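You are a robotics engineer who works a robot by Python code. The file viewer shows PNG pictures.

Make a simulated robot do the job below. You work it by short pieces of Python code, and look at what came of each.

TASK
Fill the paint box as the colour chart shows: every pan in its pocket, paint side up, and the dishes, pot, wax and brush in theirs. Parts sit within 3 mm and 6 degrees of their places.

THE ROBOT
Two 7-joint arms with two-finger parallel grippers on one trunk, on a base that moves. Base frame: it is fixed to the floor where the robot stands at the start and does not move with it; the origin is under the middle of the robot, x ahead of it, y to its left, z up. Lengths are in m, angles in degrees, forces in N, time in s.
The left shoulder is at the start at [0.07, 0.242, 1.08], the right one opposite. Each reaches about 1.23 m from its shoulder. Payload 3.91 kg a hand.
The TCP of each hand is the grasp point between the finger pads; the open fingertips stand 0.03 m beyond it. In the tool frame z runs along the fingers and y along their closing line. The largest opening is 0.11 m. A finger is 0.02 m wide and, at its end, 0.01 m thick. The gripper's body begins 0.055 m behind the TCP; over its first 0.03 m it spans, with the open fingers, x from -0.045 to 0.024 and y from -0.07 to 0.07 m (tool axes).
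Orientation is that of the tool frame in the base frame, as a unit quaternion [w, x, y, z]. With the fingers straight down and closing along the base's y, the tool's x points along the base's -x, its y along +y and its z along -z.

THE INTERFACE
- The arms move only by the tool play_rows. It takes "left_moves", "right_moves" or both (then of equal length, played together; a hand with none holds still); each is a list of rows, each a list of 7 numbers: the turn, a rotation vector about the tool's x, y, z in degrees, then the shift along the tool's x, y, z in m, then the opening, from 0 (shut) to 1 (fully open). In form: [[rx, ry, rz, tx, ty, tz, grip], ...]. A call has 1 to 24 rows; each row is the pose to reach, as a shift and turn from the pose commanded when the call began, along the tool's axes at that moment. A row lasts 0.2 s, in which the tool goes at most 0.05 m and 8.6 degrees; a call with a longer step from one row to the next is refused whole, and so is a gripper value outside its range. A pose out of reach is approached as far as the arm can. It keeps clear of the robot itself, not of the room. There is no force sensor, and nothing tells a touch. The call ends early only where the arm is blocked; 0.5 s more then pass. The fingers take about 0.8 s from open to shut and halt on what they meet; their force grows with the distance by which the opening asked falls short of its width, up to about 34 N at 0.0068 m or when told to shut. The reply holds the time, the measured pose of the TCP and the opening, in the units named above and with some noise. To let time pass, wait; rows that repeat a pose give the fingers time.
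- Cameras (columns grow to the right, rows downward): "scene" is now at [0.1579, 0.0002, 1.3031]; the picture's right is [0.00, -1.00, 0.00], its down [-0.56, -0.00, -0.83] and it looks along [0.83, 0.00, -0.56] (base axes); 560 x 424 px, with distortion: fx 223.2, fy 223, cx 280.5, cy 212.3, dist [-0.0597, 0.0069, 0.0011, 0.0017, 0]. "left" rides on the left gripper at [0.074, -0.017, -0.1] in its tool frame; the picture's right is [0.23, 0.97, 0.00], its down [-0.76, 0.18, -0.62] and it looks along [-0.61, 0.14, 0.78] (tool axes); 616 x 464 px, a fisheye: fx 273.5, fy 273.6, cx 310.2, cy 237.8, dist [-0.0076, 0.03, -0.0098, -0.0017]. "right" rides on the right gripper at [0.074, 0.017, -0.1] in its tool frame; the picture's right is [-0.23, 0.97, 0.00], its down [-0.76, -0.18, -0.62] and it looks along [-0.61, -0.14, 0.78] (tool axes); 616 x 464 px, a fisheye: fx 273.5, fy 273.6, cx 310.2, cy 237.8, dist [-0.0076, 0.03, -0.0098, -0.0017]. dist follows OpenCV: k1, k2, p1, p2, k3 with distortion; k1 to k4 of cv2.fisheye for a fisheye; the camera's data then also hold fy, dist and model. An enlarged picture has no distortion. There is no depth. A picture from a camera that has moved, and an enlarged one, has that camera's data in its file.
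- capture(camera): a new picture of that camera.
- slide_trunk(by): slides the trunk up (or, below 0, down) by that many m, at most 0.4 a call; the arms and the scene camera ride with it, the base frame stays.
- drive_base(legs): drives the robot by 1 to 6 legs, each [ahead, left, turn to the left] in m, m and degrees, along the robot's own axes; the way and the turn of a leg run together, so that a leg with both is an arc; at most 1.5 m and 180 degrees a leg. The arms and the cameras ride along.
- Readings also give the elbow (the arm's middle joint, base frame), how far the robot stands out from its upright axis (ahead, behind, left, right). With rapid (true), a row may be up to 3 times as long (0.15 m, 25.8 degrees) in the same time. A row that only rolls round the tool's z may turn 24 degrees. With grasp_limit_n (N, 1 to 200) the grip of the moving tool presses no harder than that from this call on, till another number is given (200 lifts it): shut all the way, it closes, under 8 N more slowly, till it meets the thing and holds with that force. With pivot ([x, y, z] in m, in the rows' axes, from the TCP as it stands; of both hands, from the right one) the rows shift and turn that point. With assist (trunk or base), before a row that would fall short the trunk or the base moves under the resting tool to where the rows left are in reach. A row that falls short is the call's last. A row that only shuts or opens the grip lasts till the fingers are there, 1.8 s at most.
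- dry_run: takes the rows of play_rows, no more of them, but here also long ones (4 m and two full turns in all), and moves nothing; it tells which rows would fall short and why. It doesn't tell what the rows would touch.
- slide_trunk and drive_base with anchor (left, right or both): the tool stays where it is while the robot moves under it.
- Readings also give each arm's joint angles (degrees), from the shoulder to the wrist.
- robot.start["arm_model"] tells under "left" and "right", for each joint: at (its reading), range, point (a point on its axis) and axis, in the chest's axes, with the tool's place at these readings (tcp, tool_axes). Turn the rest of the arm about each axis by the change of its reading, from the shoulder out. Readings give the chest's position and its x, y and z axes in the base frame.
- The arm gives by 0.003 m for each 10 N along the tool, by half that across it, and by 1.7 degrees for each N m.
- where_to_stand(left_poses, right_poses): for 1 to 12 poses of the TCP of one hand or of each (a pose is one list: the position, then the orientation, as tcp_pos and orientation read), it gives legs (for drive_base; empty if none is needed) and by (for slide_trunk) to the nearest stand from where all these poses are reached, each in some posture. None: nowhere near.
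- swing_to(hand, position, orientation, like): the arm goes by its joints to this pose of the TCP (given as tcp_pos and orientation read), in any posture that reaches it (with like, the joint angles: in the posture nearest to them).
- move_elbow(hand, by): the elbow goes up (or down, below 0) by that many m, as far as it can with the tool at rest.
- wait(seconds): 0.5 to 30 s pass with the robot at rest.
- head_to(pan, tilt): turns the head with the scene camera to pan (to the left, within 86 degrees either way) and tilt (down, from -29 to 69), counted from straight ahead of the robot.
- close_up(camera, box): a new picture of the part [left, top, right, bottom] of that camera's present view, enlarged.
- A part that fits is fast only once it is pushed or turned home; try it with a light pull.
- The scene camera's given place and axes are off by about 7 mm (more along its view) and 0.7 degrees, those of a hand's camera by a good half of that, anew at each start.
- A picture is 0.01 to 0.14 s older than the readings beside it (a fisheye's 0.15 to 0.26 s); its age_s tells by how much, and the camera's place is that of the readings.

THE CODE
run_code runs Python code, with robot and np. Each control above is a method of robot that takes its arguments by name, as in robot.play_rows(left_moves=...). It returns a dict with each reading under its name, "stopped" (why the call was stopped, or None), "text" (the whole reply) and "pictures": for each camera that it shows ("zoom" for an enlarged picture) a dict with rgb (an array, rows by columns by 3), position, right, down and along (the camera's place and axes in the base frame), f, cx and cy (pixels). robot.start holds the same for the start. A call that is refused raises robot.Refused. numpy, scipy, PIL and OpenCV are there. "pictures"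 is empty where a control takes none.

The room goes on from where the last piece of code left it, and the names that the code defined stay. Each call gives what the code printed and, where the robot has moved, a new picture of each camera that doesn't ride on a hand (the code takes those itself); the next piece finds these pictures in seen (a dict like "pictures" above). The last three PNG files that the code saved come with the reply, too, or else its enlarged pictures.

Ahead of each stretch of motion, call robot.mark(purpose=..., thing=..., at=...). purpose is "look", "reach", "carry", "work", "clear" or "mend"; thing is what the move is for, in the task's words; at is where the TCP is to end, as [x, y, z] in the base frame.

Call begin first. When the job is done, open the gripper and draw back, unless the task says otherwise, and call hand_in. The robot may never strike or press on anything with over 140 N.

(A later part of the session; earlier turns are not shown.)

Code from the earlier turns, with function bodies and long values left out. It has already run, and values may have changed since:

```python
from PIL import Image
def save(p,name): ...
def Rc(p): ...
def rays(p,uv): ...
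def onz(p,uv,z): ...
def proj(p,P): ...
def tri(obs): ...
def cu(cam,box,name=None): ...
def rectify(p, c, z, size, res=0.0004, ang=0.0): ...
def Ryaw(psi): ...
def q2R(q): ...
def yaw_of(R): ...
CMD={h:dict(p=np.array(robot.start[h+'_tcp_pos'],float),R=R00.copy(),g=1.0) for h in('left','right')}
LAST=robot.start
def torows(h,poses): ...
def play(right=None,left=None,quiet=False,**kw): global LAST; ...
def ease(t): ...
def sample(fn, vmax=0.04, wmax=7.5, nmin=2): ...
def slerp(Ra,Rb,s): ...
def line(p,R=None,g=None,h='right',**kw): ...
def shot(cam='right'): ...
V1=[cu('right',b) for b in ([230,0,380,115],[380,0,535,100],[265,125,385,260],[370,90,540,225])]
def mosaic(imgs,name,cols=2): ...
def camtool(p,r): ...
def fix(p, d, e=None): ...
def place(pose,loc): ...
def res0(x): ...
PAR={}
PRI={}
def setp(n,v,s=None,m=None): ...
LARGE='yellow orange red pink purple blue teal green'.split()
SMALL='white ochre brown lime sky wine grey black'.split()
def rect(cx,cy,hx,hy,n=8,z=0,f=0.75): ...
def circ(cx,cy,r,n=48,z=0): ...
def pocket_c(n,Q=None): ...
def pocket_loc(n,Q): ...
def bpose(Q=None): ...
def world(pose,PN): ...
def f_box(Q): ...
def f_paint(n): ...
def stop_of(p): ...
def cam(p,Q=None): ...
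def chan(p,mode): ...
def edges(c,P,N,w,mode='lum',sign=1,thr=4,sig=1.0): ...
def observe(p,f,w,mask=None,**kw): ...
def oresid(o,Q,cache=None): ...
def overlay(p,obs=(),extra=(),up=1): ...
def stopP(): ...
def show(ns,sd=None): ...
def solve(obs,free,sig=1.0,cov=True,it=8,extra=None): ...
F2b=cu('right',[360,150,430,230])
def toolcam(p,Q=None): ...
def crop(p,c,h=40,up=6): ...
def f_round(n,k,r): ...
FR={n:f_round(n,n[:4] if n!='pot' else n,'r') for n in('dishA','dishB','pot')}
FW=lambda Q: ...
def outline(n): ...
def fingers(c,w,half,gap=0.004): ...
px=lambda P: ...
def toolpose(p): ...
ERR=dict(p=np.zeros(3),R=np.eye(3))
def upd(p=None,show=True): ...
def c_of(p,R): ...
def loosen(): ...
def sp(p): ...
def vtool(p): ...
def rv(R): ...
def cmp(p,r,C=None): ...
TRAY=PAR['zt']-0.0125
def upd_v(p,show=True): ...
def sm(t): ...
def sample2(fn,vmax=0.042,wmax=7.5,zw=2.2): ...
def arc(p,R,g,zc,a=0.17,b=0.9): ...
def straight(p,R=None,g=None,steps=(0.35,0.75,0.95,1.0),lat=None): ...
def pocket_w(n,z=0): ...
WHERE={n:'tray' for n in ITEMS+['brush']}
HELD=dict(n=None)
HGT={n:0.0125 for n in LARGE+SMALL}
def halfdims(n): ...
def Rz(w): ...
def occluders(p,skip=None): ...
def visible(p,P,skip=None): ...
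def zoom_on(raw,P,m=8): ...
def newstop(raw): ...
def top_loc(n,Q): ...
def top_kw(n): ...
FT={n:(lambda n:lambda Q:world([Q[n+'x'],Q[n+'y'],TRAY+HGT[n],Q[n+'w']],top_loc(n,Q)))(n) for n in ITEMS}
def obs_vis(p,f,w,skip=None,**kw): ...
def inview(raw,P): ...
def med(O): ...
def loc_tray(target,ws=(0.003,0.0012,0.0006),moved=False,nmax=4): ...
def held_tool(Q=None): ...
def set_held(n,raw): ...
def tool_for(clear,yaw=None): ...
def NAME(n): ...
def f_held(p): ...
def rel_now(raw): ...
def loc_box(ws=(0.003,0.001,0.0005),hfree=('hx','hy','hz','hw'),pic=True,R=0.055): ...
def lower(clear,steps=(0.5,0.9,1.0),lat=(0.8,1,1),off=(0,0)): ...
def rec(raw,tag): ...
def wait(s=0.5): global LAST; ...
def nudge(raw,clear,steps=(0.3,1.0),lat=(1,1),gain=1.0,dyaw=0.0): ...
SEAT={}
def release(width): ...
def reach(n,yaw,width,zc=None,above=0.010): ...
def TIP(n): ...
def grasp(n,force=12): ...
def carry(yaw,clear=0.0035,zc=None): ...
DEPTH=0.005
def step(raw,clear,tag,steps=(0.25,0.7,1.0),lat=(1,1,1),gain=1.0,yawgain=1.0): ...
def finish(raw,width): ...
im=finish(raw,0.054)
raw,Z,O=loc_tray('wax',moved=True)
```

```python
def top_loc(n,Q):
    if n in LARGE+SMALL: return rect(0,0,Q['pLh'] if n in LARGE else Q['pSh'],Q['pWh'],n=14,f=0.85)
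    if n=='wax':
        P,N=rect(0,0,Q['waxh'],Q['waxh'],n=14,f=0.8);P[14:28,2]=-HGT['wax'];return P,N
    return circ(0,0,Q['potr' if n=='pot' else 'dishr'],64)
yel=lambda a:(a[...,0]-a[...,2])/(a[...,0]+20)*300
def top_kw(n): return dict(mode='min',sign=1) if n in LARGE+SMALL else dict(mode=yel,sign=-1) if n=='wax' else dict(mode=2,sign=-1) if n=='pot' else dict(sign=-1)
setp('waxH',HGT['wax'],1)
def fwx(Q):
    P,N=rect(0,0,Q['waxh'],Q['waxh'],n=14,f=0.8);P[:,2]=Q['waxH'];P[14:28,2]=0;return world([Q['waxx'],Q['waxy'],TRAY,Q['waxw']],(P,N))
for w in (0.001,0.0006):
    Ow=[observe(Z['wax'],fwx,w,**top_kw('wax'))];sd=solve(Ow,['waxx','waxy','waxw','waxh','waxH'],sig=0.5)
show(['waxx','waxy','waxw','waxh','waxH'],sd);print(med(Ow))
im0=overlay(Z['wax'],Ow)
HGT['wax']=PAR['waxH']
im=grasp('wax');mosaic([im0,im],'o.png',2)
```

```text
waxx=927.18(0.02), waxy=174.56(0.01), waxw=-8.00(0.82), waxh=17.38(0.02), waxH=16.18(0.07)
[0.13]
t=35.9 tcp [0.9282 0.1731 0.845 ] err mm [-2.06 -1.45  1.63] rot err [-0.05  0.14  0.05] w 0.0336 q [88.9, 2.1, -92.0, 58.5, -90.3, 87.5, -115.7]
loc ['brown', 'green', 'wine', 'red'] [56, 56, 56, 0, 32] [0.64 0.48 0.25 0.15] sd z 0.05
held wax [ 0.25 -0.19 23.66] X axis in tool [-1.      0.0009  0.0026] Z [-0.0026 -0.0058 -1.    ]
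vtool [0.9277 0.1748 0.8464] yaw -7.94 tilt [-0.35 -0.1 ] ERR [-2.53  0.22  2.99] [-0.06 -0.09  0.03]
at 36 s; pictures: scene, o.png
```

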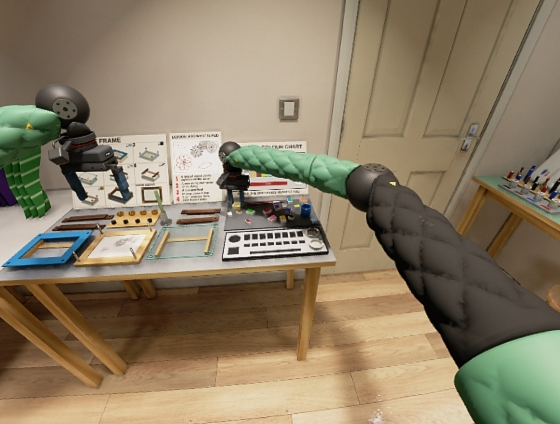

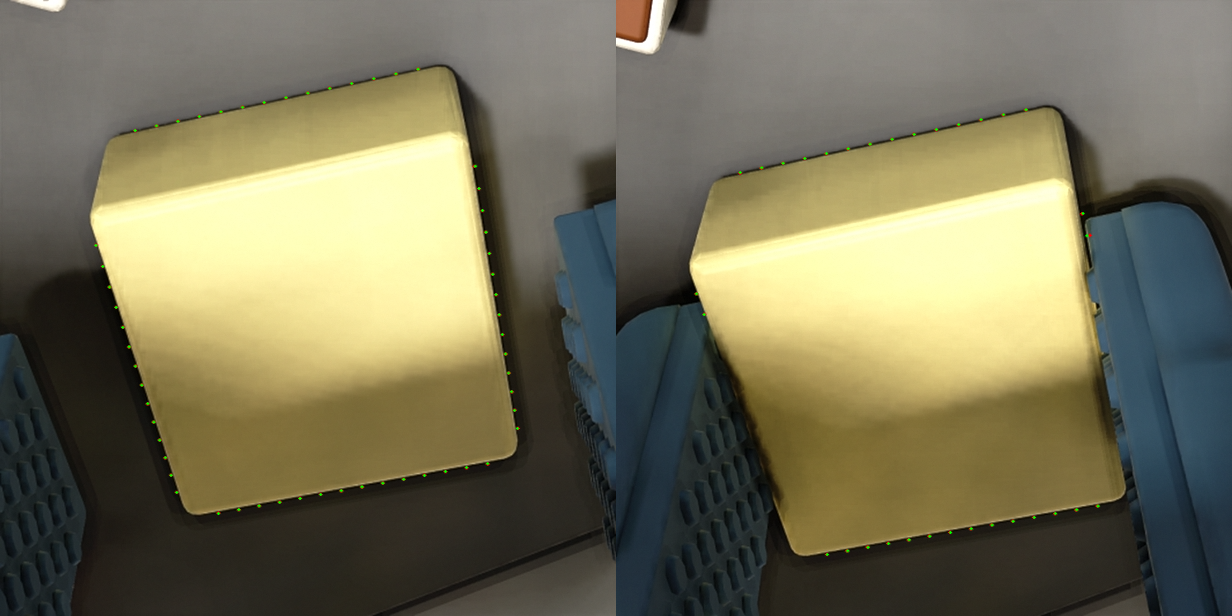

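```python
yel=lambda a:(a[...,0]-a[...,2])*2
x_keep=[PAR['wax'+k] for k in 'xyw']
for w in (0.001,0.0006):
    Ow=[observe(Z['wax'],fwx,w,**top_kw('wax'),thr=2)];sd=solve(Ow,['waxx','waxy','waxw','waxh','waxH'],sig=0.5)
show(['waxx','waxy','waxw','waxh','waxH'],sd);print(med(Ow))
im0=overlay(Z['wax'],Ow);HGT['wax']=PAR['waxH']
WHERE['wax']='tray';HELD['n']=None
raw,Zg,O=loc_tray('wax',moved=True,ws=(0.002,0.001,0.0008,0.0005));set_held('wax',raw);upd_v(raw)
mosaic([im0,overlay(Zg['wax'],O)],'o.png',2)
```

```text
waxx=927.11(0.02), waxy=174.55(0.01), waxw=-7.94(0.81), waxh=17.17(0.02), waxH=16.23(0.07)
[0.1]
loc ['brown', 'green', 'wine', 'red'] [56, 56, 56, 0, 32] [0.58 0.58 0.35 0.21] sd z 0.05
held wax [ 0.24 -0.37 23.83] X axis in tool [-1.      0.      0.0029] Z [-0.0029 -0.0044 -1.    ]
vtool [0.9277 0.1748 0.8466] yaw -7.92 tilt [-0.27 -0.13] ERR [-2.55  0.27  3.21] [ 0.01 -0.13  0.04]
at 36 s; pictures: o.png
```

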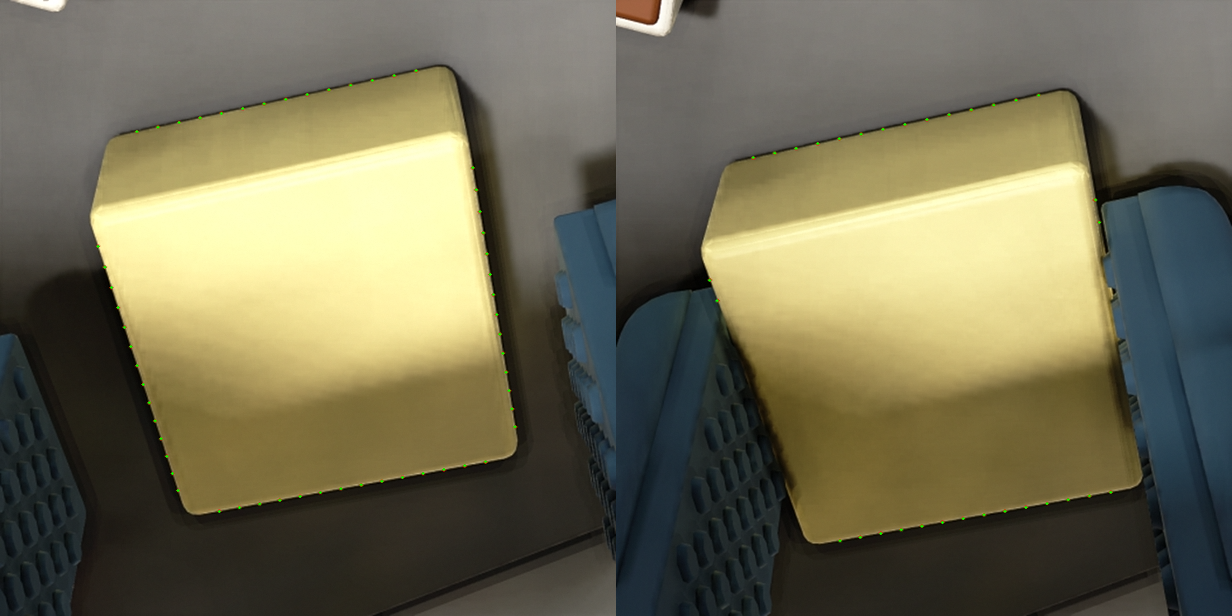

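```python
HGT['wax']=0.018;setp('waxhx',0.0168,1)
def top_loc(n,Q):
    if n in LARGE+SMALL: return rect(0,0,Q['pLh'] if n in LARGE else Q['pSh'],Q['pWh'],n=14,f=0.85)
    if n=='wax':
        P,N=rect(0,0,Q['waxhx'],0.017,n=14,f=0.8);P[14:28,2]=-HGT['wax'];return P,N
    return circ(0,0,Q['potr' if n=='pot' else 'dishr'],64)
WHERE['wax']='tray';HELD['n']=None
for w in(0.001,0.0006):
    Ow=[obs_vis(Zg['wax'],FT['wax'],w,skip='wax',**top_kw('wax'))];sd=solve(Ow,['waxx','waxy','waxw','waxhx'],sig=0.5)
show(['waxx','waxy','waxw','waxhx'],sd);set_held('wax',raw);PAR['hy']=-0.0002;PRI['hy']=(-0.0002,0.00003)
raw=carry(6,0.004)
```

```text
waxx=926.83(0.01), waxy=174.58(0.03), waxw=-7.93(1.22), waxhx=16.48(0.01)
held wax [ 0.91 -0.26 22.05] X axis in tool [-1.     -0.0001  0.0029] Z [-0.0029 -0.0044 -1.    ]
11 rows
locbox [24, 77, 300, 32] [0.12 0.34 0.12 0.11] held [ 0.96 -0.19 22.08] hw 0.02
  REL bottom-pocket mm [ 0.88 -0.15  3.14] yaw -0.29 tilt [ 0.44 -0.14]
vtool [0.6665 0.1444 0.8572] yaw 5.69 tilt [-0.14  0.26] ERR [-1.29  0.13  2.36] [ 0.11  0.33 -0.23]
at 39 s; pictures: scene, o.png
```

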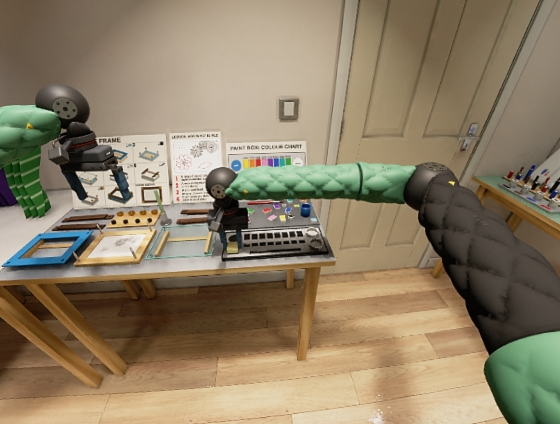

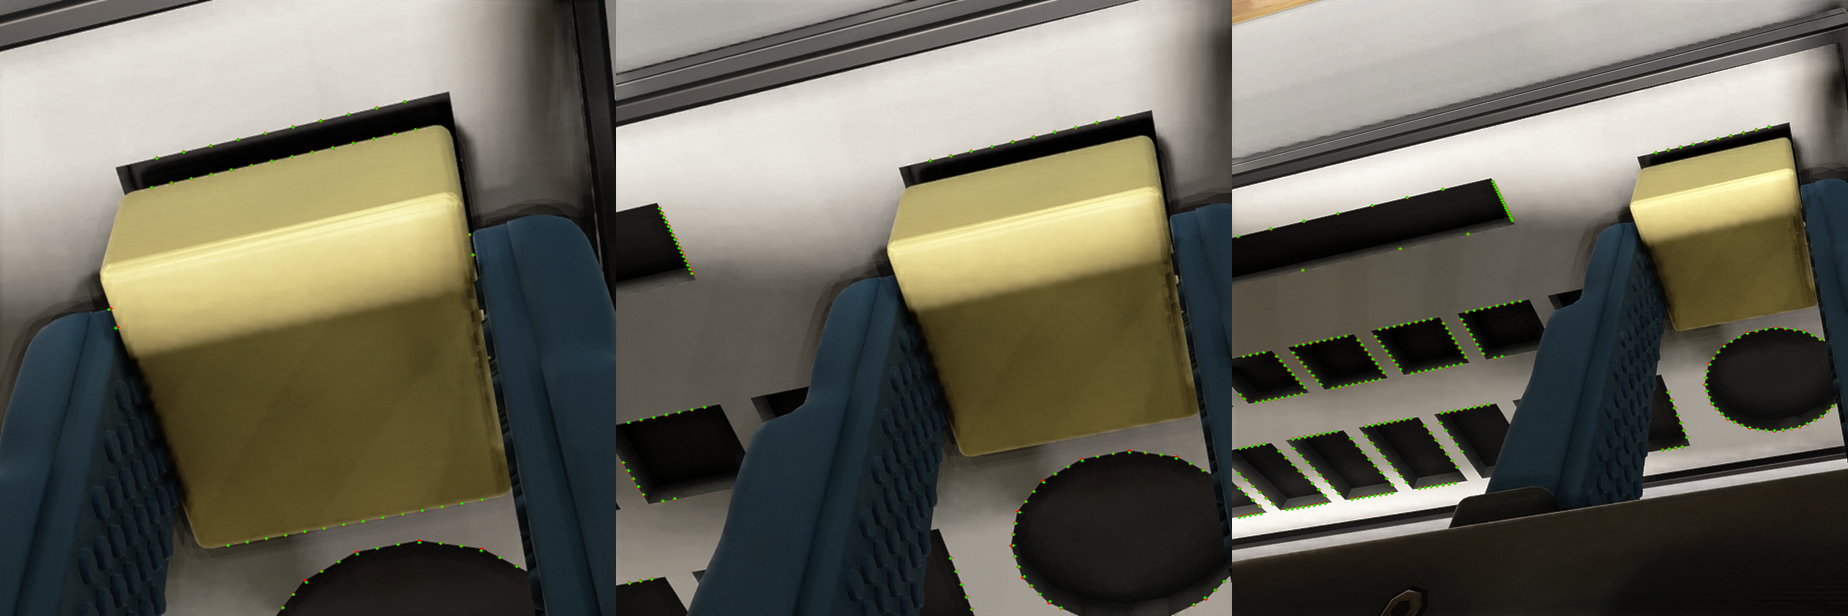

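```python
print(LAST['right_joint angles'])
raw=step(raw,-0.0015,'in')
```

```text
[89.9, 16.1, -92.5, 103.8, -91.1, 87.5, -98.1]
  move mm [-0.89  0.06 -4.64] dyaw 0.29
locbox [12, 72, 261, 32] [0.22 0.34 0.09 0.1 ] held [ 0.83 -0.18 22.11] hw 0.05
  REL bottom-pocket mm [-0.36  0.44 -0.96] yaw 0.23 tilt [ 0.45 -0.09]
vtool [0.6651 0.1448 0.8531] yaw 6.24 tilt [-0.19  0.26] ERR [-1.81  0.56  2.93] [0.06 0.33 0.03]
  q [89.7, 16.0, -92.7, 103.8, -91.4, 87.4, -98.4]
at 41 s; pictures: scene, o.png
```

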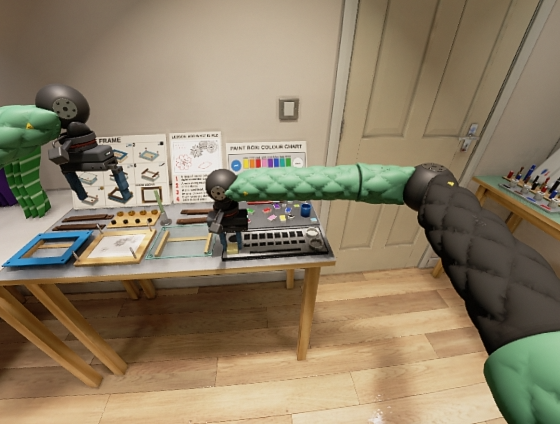

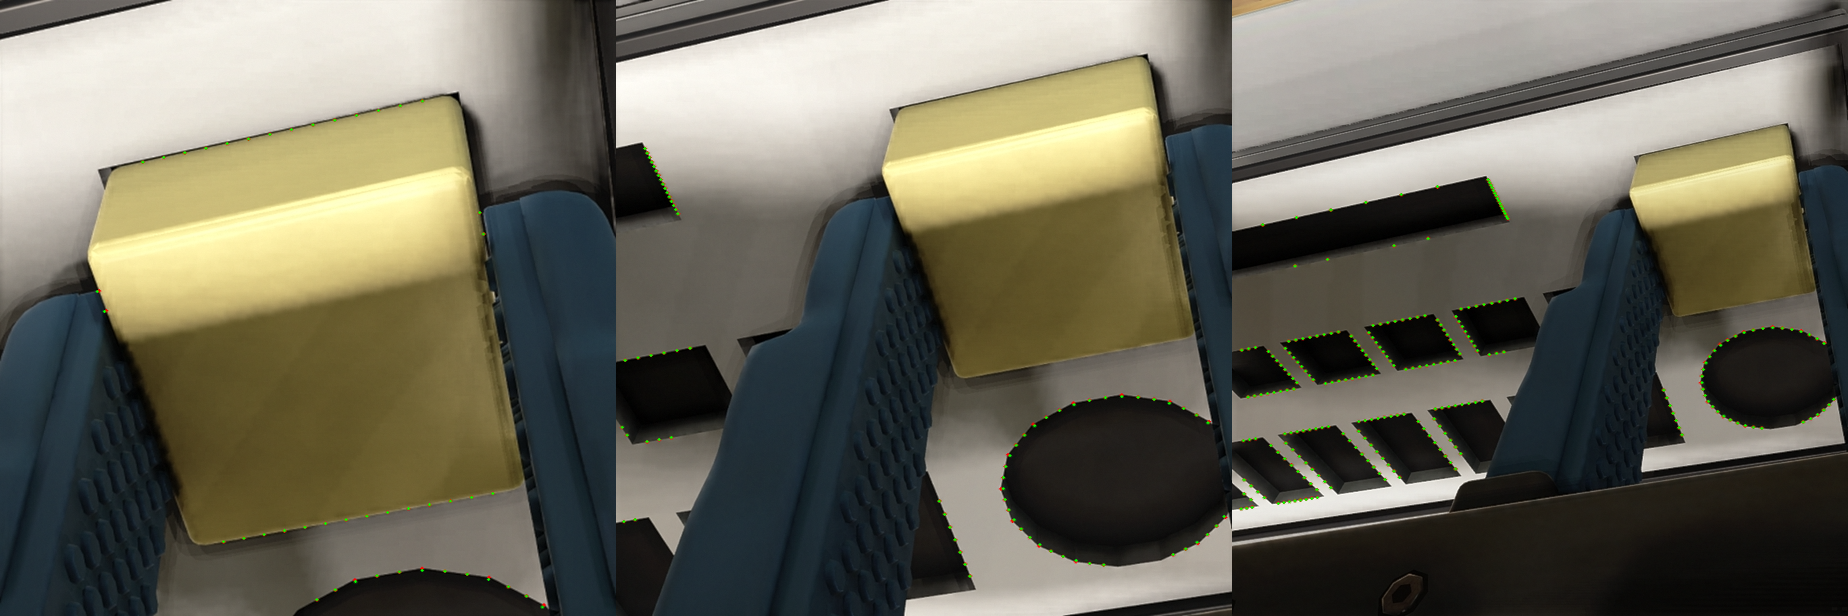

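```python
def obs_vis(p,f,w,skip=None,**kw):
    P=f(PAR)[0];m=visible(p,P,skip)
    if skip is not None and WHERE.get(skip)=='hand': m&=P[:,2]>PAR['bz']+0.0003
    return observe(p,f,w,mask=m,**kw)
raw=step(raw,-DEPTH,'down',steps=(0.25,0.7,1.0),gain=0.8,yawgain=0.5)
```

```text
move mm [ 0.32 -0.32 -4.04] dyaw -0.11
locbox [19, 75, 254, 18] [0.1  0.34 0.12 0.14] held [ 0.85 -0.19 22.16] hw 0.09
  REL bottom-pocket mm [ 0.41 -0.05 -4.83] yaw 0.12 tilt [ 0.55 -0.06]
vtool [0.666  0.1445 0.8493] yaw 6.18 tilt [-0.23  0.36] ERR [-1.24  0.51  3.16] [0.02 0.43 0.07]
  q [89.5, 16.0, -92.9, 103.7, -91.6, 87.2, -98.5]
at 42 s; pictures: scene, o.png
```

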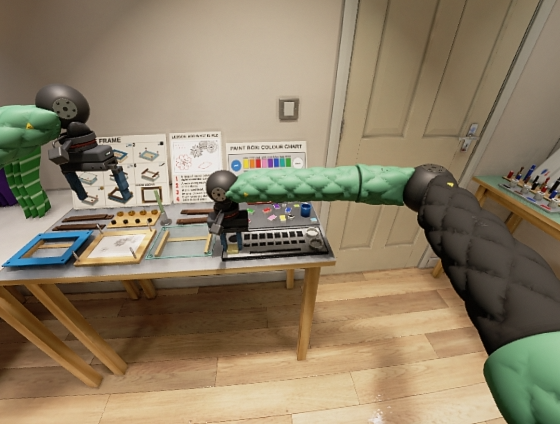

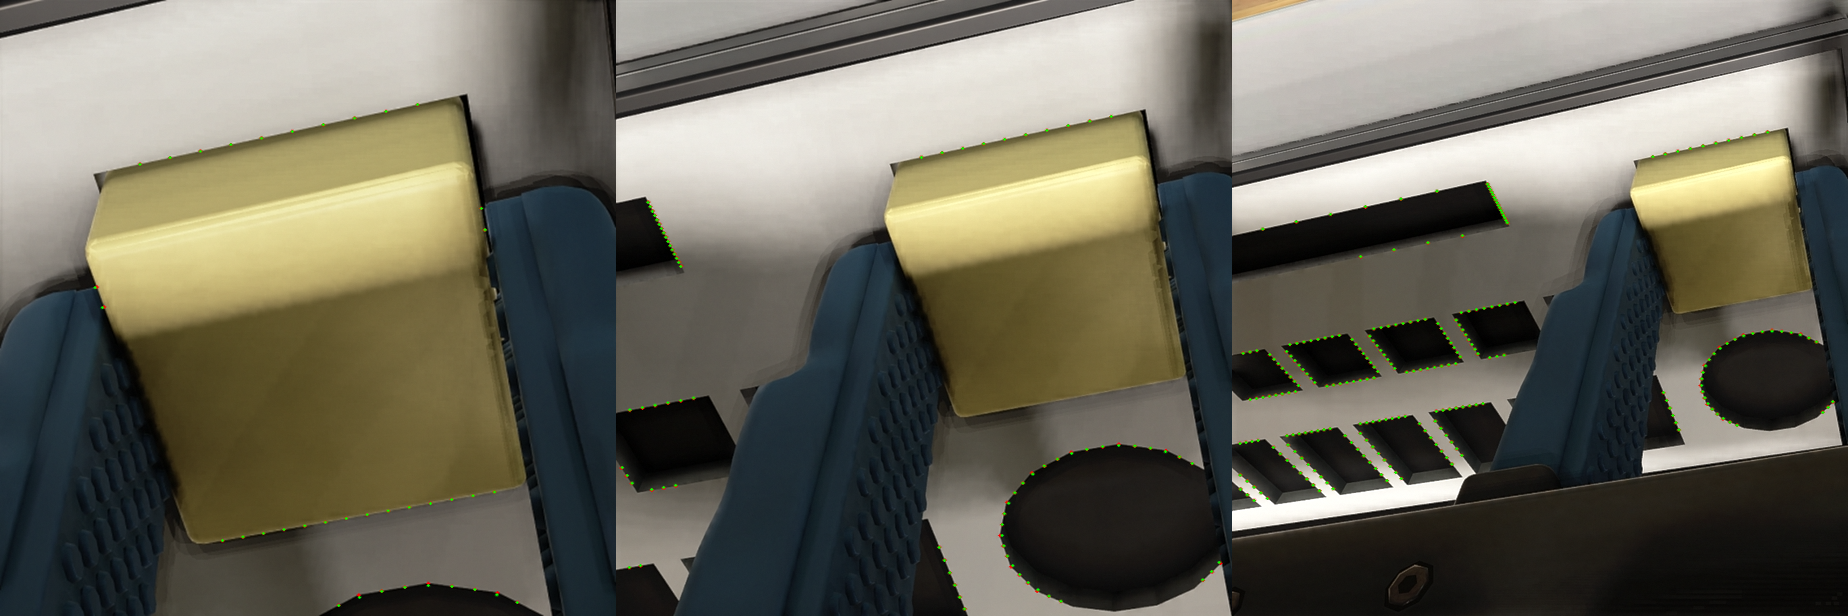

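```python
im=release(0.042)
def gyaw(n,ref=-84):
    y=np.degrees(PAR[n+'w'])-90
    return ref+((y-ref+90)%180-90)
print({n:round(gyaw(n),1) for n in LARGE+SMALL})
def approach(n,width=None,**kw):
    width=width or (0.039 if n in LARGE else 0.024)
    reach(n,kw.pop('yaw',None) or gyaw(n),width,**kw)
    old=[PAR[n+k] for k in 'xyw']
    raw,Z,O=loc_tray(n,moved=True);upd_v(raw);rec(raw,'hover '+n)
    print('  map change',((PAR[n+'x']-old[0])*1000).__round__(2),((PAR[n+'y']-old[1])*1000).__round__(2),np.degrees(PAR[n+'w']-old[2]).round(2))
    return [overlay(Z[n],O),raw]
mosaic([im]+approach('yellow'),'o.png',3)
```

```text
locbox [19, 80, 252, 38] [0.12 0.23 0.12 0.12] held [ 0.29 -0.85 23.99] hw 0.30
  REL bottom-pocket mm [ 0.95  0.11 -6.14] yaw -0.09 tilt [ 0.61 -0.  ]
vtool [0.6659 0.1453 0.8498] yaw 6.17 tilt [-0.29  0.41] ERR [-1.3   1.37  3.68] [-0.05  0.48  0.07]
{'yellow': np.float64(-78.5), 'orange': np.float64(-32.2), 'red': np.float64(-128.9), 'pink': np.float64(-131.8), 'purple': np.float64(-71.6), 'blue': np.float64(-104.2), 'teal': np.float64(-81.3), 'green': np.float64(-24.0), 'white': np.float64(-153.5), 'ochre': np.float64(-62.6), 'brown': np.float64(-125.5), 'lime': np.float64(-83.5), 'sky': np.float64(-74.3), 'wine': np.float64(-155.6), 'grey': np.float64(-4.3), 'black': np.float64(-122.5)}
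15 rows
t=46.2 tcp [ 0.8388 -0.0137  0.8569] err mm [-1.06  1.09  1.56] rot err [-0.1   0.23  0.01] w 0.0395 q [89.5, 26.1, -92.0, 89.6, -91.0, 87.4, -38.0]
loc ['black', 'pink', 'purple', 'grey'] [56, 56, 56, 56, 56, 376] [0.83 0.61 0.52 0.92 0.57 0.11] sd z 0.02
vtool [ 0.8389 -0.0135  0.8588] yaw -78.67 tilt [ 0.13 -0.17] ERR [-1.    1.26  3.51] [ 0.09  0.32 -0.11]
  map change 0.05 -0.02 -0.01
at 46 s; pictures: scene, o.png
```

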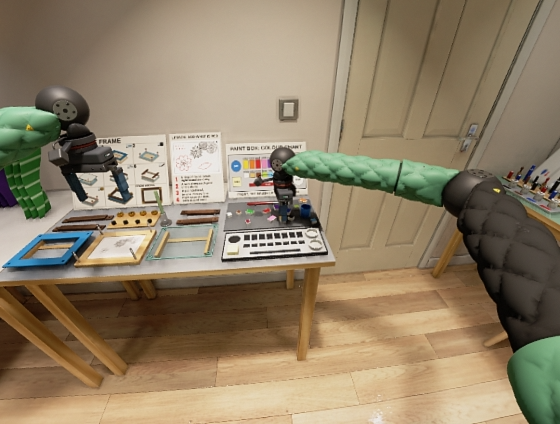

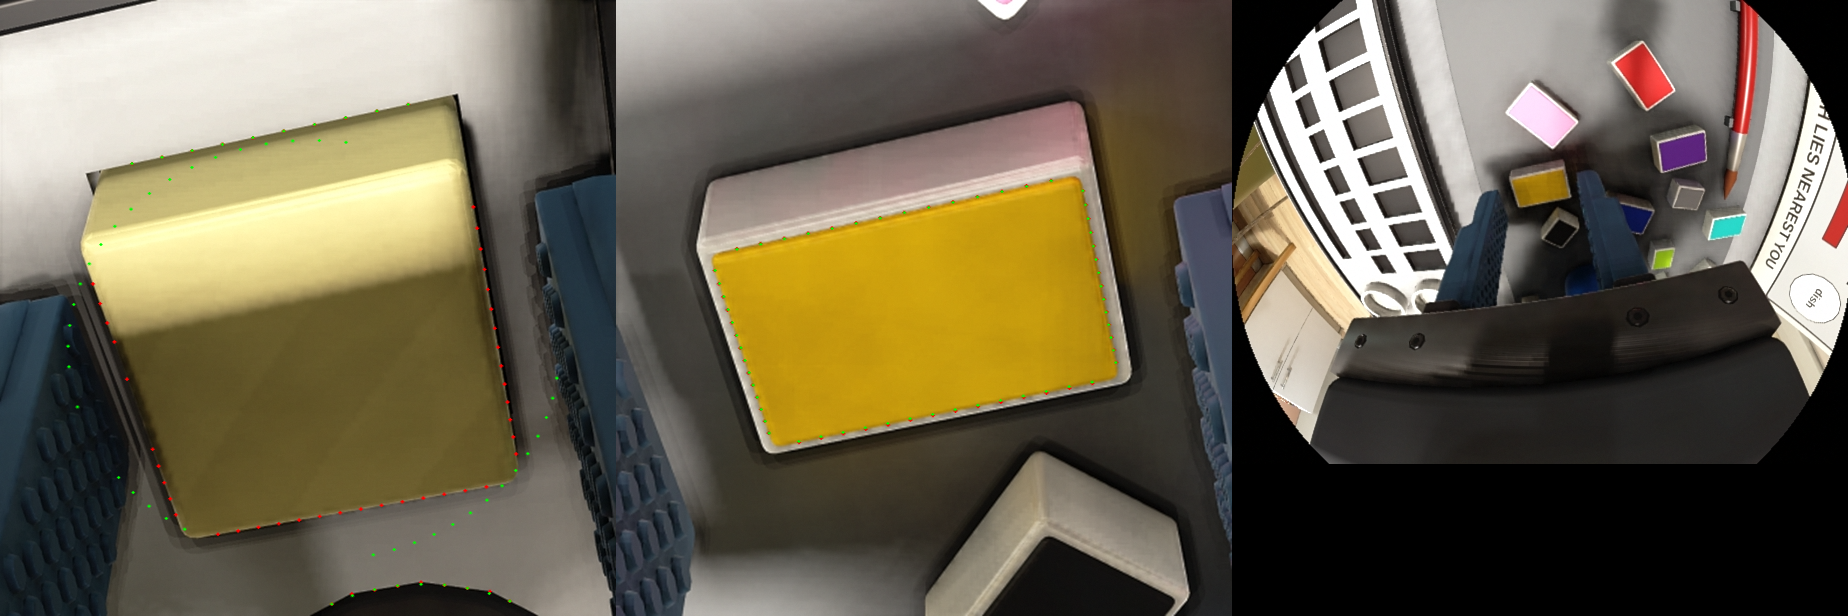

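```python
def TIP(n): return 0.006 if n in LARGE+SMALL else 0.022
def release(width):
    n=HELD['n'];C=CMD['right']
    robot.mark(purpose='clear',thing=NAME(n),at=[float(v) for v in C['p']+ERR['p']])
    play([(C['p'],C['R'],width/0.11)],quiet=True)
    for k,v in zip(('hx','hy','hz','hw'),(0.001,0.001,0.001,0.03)): PRI[k]=(PAR[k],v)
    raw,Zs,O=loc_box(ws=(0.002,0.0007),pic=False);SEAT[n]=rel_now(raw);im=overlay(Zs[0],O)
    WHERE[n]='box';HELD['n']=None
    return im
im=grasp('yellow');mosaic([im],'g.png',1)
assert abs(LAST['right_grip_width']-0.030)<0.002 and abs(PAR['hy'])<0.001
raw=carry(-84,0.004)
```

```text
t=48.2 tcp [ 0.837  -0.0145  0.8407] err mm [-2.62  0.21  1.69] rot err [-0.11 -0.11 -0.16] w 0.0304 q [89.6, 26.1, -93.5, 89.7, -91.2, 86.0, -37.9]
loc ['pink', 'purple', 'grey'] [56, 56, 56, 42, 386] [0.66 0.69 1.28 0.33 0.09] sd z 0.01
held yellow [ 0.7  -0.17 23.23] X axis in tool [0.0097 0.9999 0.0058] Z [-0.0023  0.0058 -1.    ]
vtool [ 0.8377 -0.0145  0.8423] yaw -78.56 tilt [-0.06 -0.35] ERR [-1.97  0.19  3.24] [ 0.03 -0.04 -0.17]
9 rows
locbox [26, 119, 151, 52] [0.68 0.13 0.1  0.82] held [ 1.01  0.   22.67] hw -0.06
  REL bottom-pocket mm [-0.1   0.41  4.15] yaw 0.02 tilt [0.13 0.21]
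vtool [0.7313 0.1085 0.8533] yaw -84.63 tilt [-0.32 -0.24] ERR [-2.18  0.4   2.83] [-0.2   0.07 -0.21]
at 51 s; pictures: scene, g.png, o.png
```

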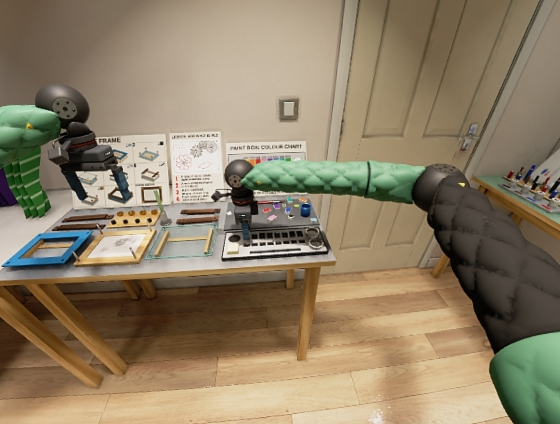

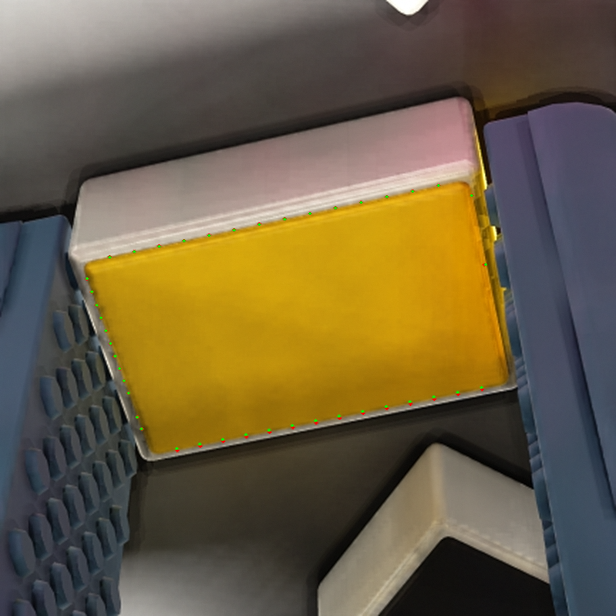

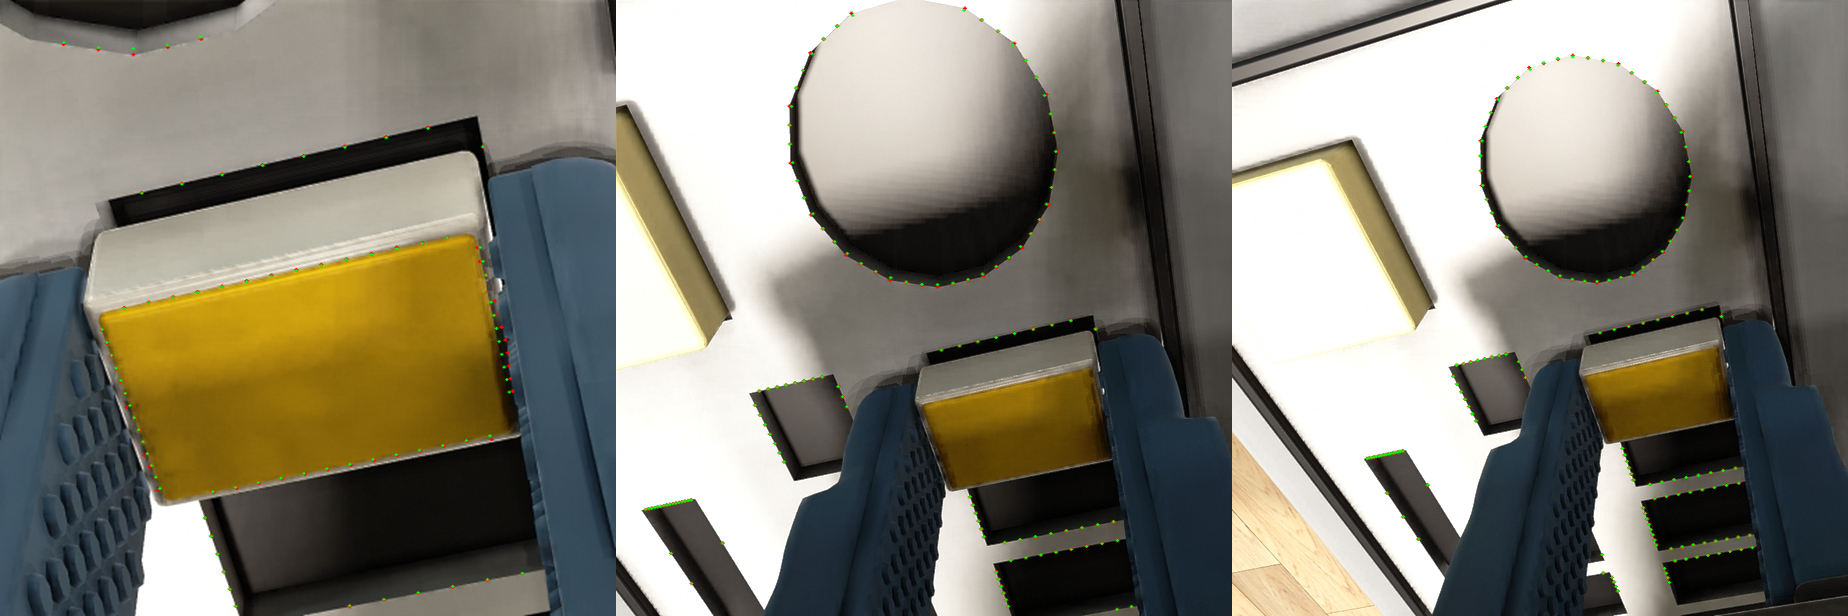

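```python
HFREE=('hx','hw')
_lb=loc_box
def loc_box(ws=(0.003,0.001,0.0005),hfree=None,pic=True):
    if hfree is None: hfree=('hx','hy','hz','hw') if (HELD['n'] not in LARGE+SMALL or not pic) else HFREE
    return _lb(ws,hfree,pic)
PAR['hy']=PRI['hy'][0];PAR['hz']=PRI['hz'][0];PAR['hx']=PRI['hx'][0]
raw,Zs,O=loc_box();print(oresid(O[-1],PAR).round(1))
raw=step(raw,-0.0015,'in')
```

```text
locbox [23, 120, 151, 48] [0.71 0.12 0.09 1.02] held [ 0.69 -0.17 23.23] hw -0.11
  REL bottom-pocket mm [-0.27  0.08  3.59] yaw 0.07 tilt [0.13 0.22]
vtool [0.7313 0.1085 0.8533] yaw -84.63 tilt [-0.33 -0.24] ERR [-2.18  0.39  2.83] [-0.2   0.07 -0.21]
[-5.6 -5.5 -5.9 -3.8 -6.1 -5.6 -2.8  1.1  0.6  0.1  0.6 -3.6 -0.3  1.  -3.9 -0.3 -0.1 -0.  -0.1  0.1  0.1 -0.9 -0.8 -0.8 -0.7 -0.8 -0.8 -0.7 -0.6 -0.7 -0.6
 -0.9 -1.4 -0.9 -0.4 -1.2 -1.3 -1.4 -2.1 -1.6 -1.5 -1.4 -1.7 -4.  -1.9 -1.7 -1.8 -2. ]
  move mm [ 0.27 -0.05 -5.09] dyaw 0.00
locbox [17, 112, 139, 46] [0.82 0.17 0.14 1.06] held [ 0.64 -0.17 23.23] hw -0.14
  REL bottom-pocket mm [-0.4  -0.02 -1.73] yaw 0.13 tilt [0.2  0.38]
vtool [0.7313 0.1085 0.848 ] yaw -84.60 tilt [-0.49 -0.18] ERR [-2.54  0.49  2.6 ] [-0.37  0.12 -0.18]
  q [89.6, 18.4, -92.9, 98.0, -91.7, 87.0, -15.8]
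at 52 s; pictures: scene, o.png
```

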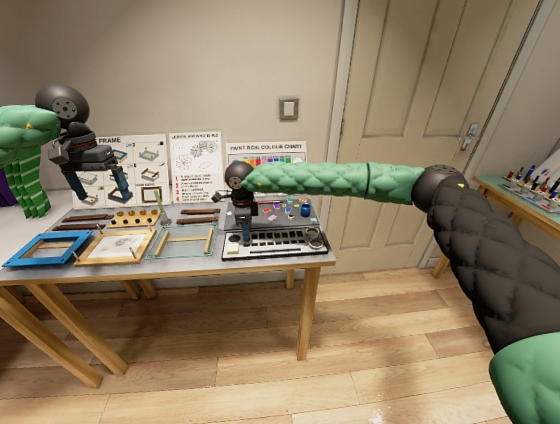

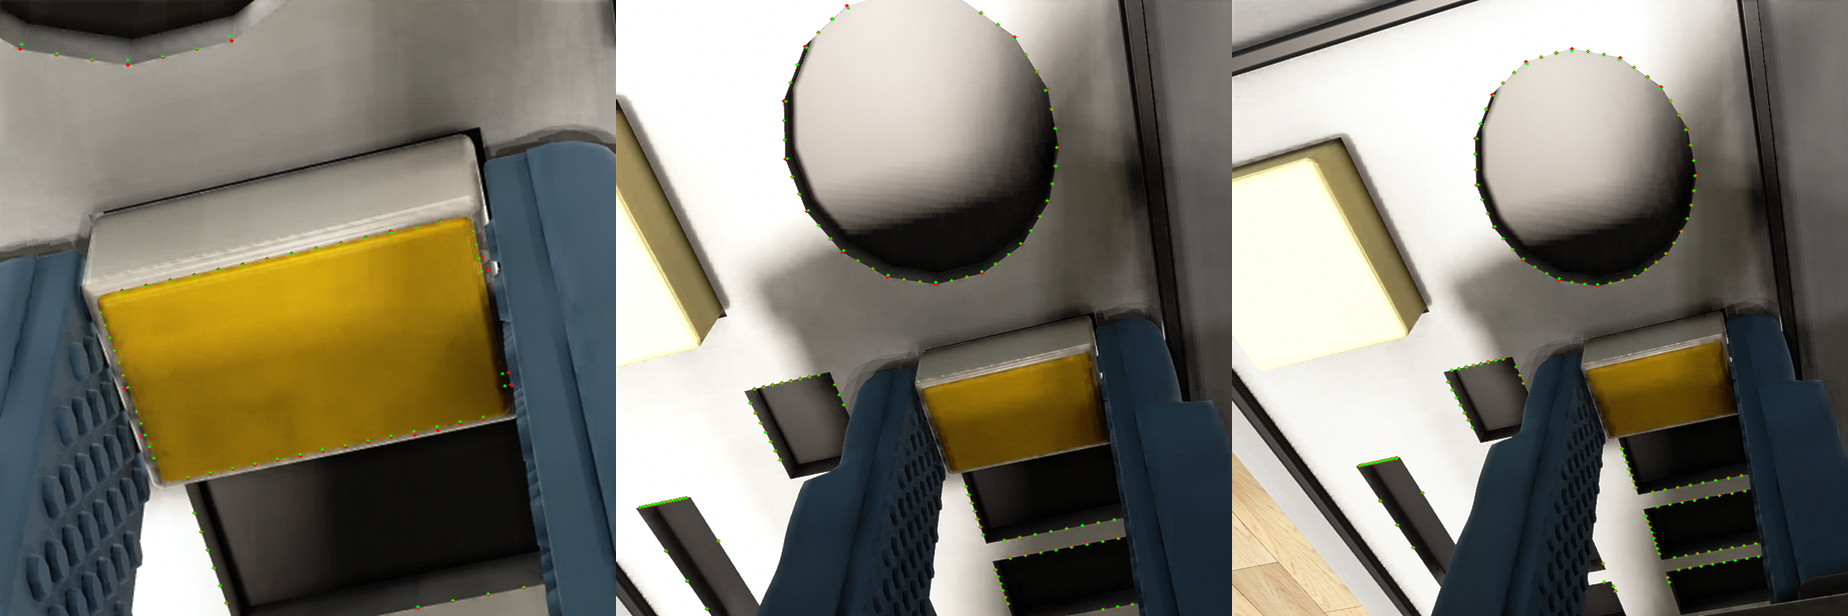

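```python
im=finish(raw,0.037)
reach('pot',-84,0.052,zc=TRAY+HGT['pot']+0.03+0.028,above=0.008)
PAR['potw']=np.radians(6)
raw,Z,O=loc_tray('pot',moved=True);upd_v(raw);rec(raw,'hover pot');print(PAR['potx'],PAR['poty'])
mosaic([im,overlay(Z['pot'],O),raw],'o.png',3)
```

```text
move mm [ 0.28  0.04 -3.27] dyaw 0.00
locbox [34, 129, 164, 56] [1.24 0.11 0.15 0.58] held [ 0.95  0.22 23.3 ] hw -0.18
  REL bottom-pocket mm [-0.09 -0.05 -5.42] yaw 0.31 tilt [0.33 0.38]
vtool [0.7313 0.1082 0.8444] yaw -84.47 tilt [-0.51 -0.06] ERR [-2.79  0.12  2.25] [-0.38  0.25 -0.05]
12 rows
t=56.1 tcp [ 0.8778 -0.1038  0.8883] err mm [ 0.2  -0.61  2.87] rot err [-0.21 -0.07 -0.13] w 0.0522 q [90.4, 31.7, -90.3, 86.7, -90.1, 89.2, -41.0]
loc ['lime', 'ochre', 'black', 'blue'] [56, 56, 56, 56, 31, 376] [0.48 0.93 0.74 0.24 0.59 0.66] sd z 0.02
vtool [ 0.8778 -0.1032  0.8921] yaw -84.03 tilt [0.3  0.01] ERR [0.21 0.   6.66] [-0.08  0.26 -0.07]
0.8753719826040027 -0.10295885878628279
at 56 s; pictures: scene, o.png
```

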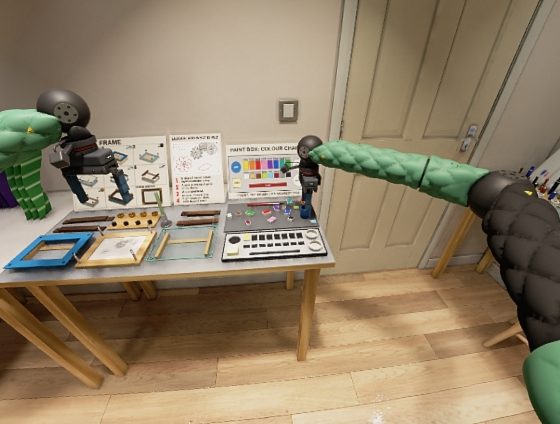

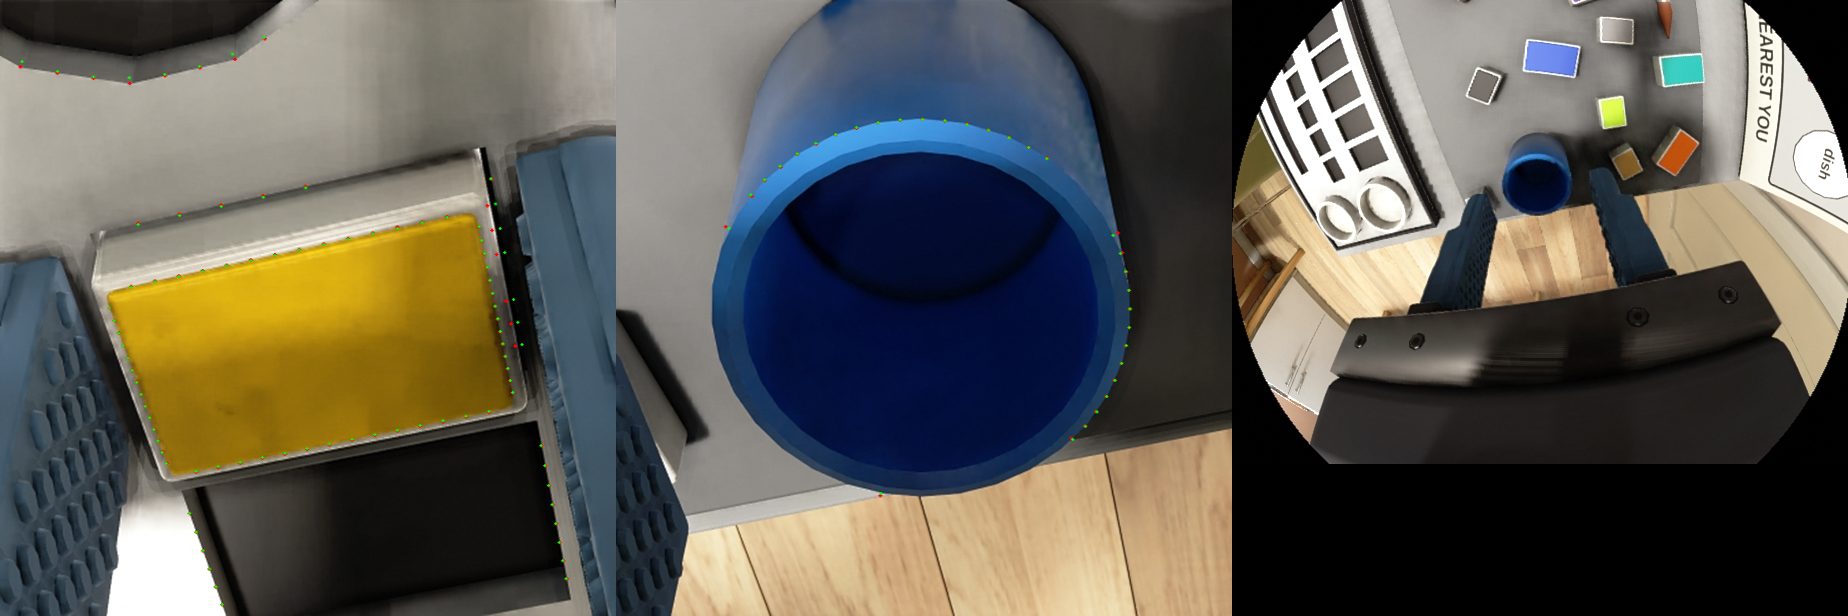

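```python
blu=lambda a:(a[...,2]-a[...,0])
def top_kw(n): return dict(mode='min',sign=1) if n in LARGE+SMALL else dict(mode=yel,sign=-1) if n=='wax' else dict(mode=blu,sign=-1,thr=2) if n=='pot' else dict(sign=-1)
wait()
raw,Z,O=loc_tray('pot',moved=True);upd_v(raw);rec(raw,'hover pot settled');print(PAR['potx'],PAR['poty'])
mosaic([overlay(Z['pot'],O),overlay(O[-1]['p'],O)],'o.png',2)
```

```text
loc ['lime', 'ochre', 'black', 'blue'] [56, 55, 56, 56, 64, 389] [0.48 1.06 0.88 0.36 0.74 0.65] sd z 0.02
vtool [ 0.8779 -0.1037  0.8901] yaw -84.03 tilt [ 0.27 -0.02] ERR [ 0.29 -0.48  4.63] [-0.11  0.23 -0.08]
0.87545137931058 -0.10295419356287087
at 57 s; pictures: scene, o.png
```

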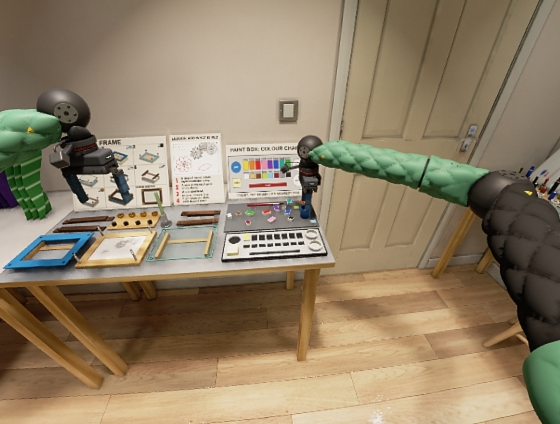

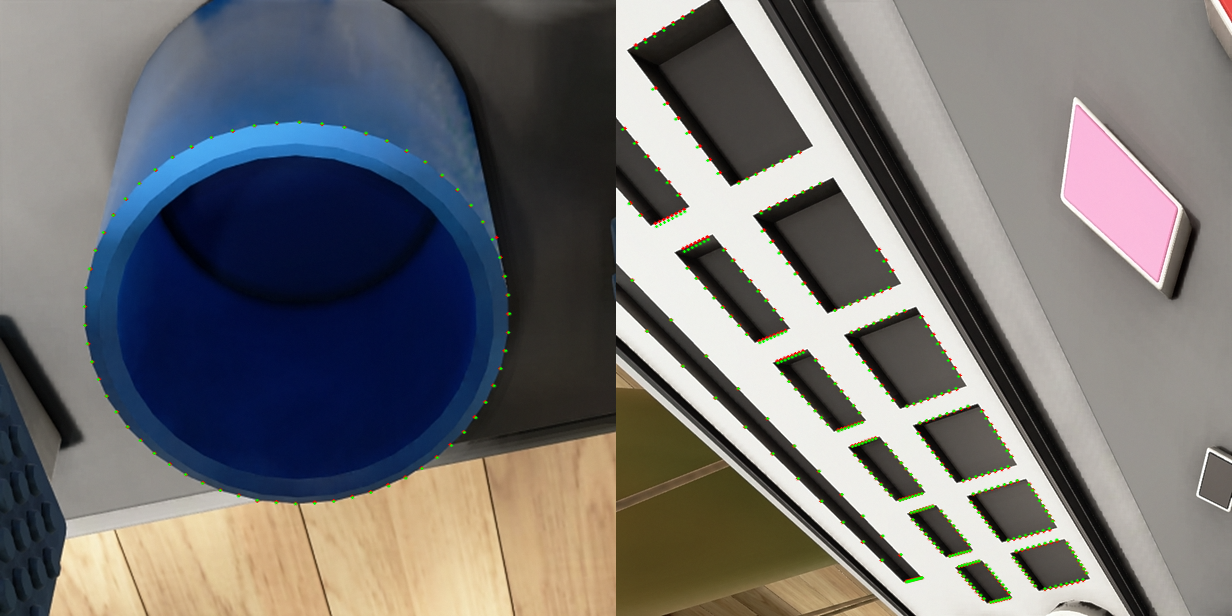

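```python
old=bpose();zb=O[-1]['p']
for w in(0.001,0.0007):
    O=O[:-1]+[obs_vis(zb,f_box,w)];sd=solve(O,sp(raw)+['bx','by','bw','potx','poty'],sig=0.5)
print((np.array(bpose())-old)*[1000,1000,1000,57.3],med(O));upd_v(raw);print(PAR['potx'],PAR['poty'])
```

```text
[ 1.4299  0.3326  0.     -0.6336] [0.72 0.62 0.38 0.34 0.78 0.12]
vtool [ 0.8775 -0.1036  0.89  ] yaw -84.11 tilt [ 0.2  -0.25] ERR [-0.06 -0.36  4.57] [-0.18  0.   -0.16]
0.8752728971051674 -0.10283952314754383
at 57 s; pictures: none, as the robot has not moved
```

```python
s1=cu('scene',[218,224,272,264]);s2=cu('scene',[280,220,334,260])
mosaic([s1,s2],'s.png')
Image.fromarray(crop(F2b,(200,260),h=200,up=2)).save('f.png')
for uv in[(255,168),(290,205),(335,315),(447,336)]:
    d=rays(toolcam(F2b),uv)[0];o=toolcam(F2b)['position'];print(uv,((o+d*(0.008-o[0])/d[0])*1000).round(1))
c=cam(V1[0]);oldpose=old
for uv,z in[((199,589),PAR['bz']),((192,603),PAR['bz']+.0015),((616,463),PAR['bz']),((17,78),PAR['bz']+.0015)]:
    P=onz(c,uv,z)[0];print(uv,(Rz(old[3]).T@(P-old[:3])*1000).round(1))
```

```text
(255, 168) [ 8.  43.9 30.8]
(290, 205) [ 8.  44.7 24.5]
(335, 315) [ 8.  43.6  9.6]
(447, 336) [ 8.  48.8  4.9]
(199, 589) [  59.4 -162.3    0. ]
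(192, 603) [  62.6 -165.9    1.5]
(616, 463) [ 61.1 -22.2   0. ]
(17, 78) [ -62.8 -162.4    1.5]
at 57 s; pictures: s.png, f.png
```

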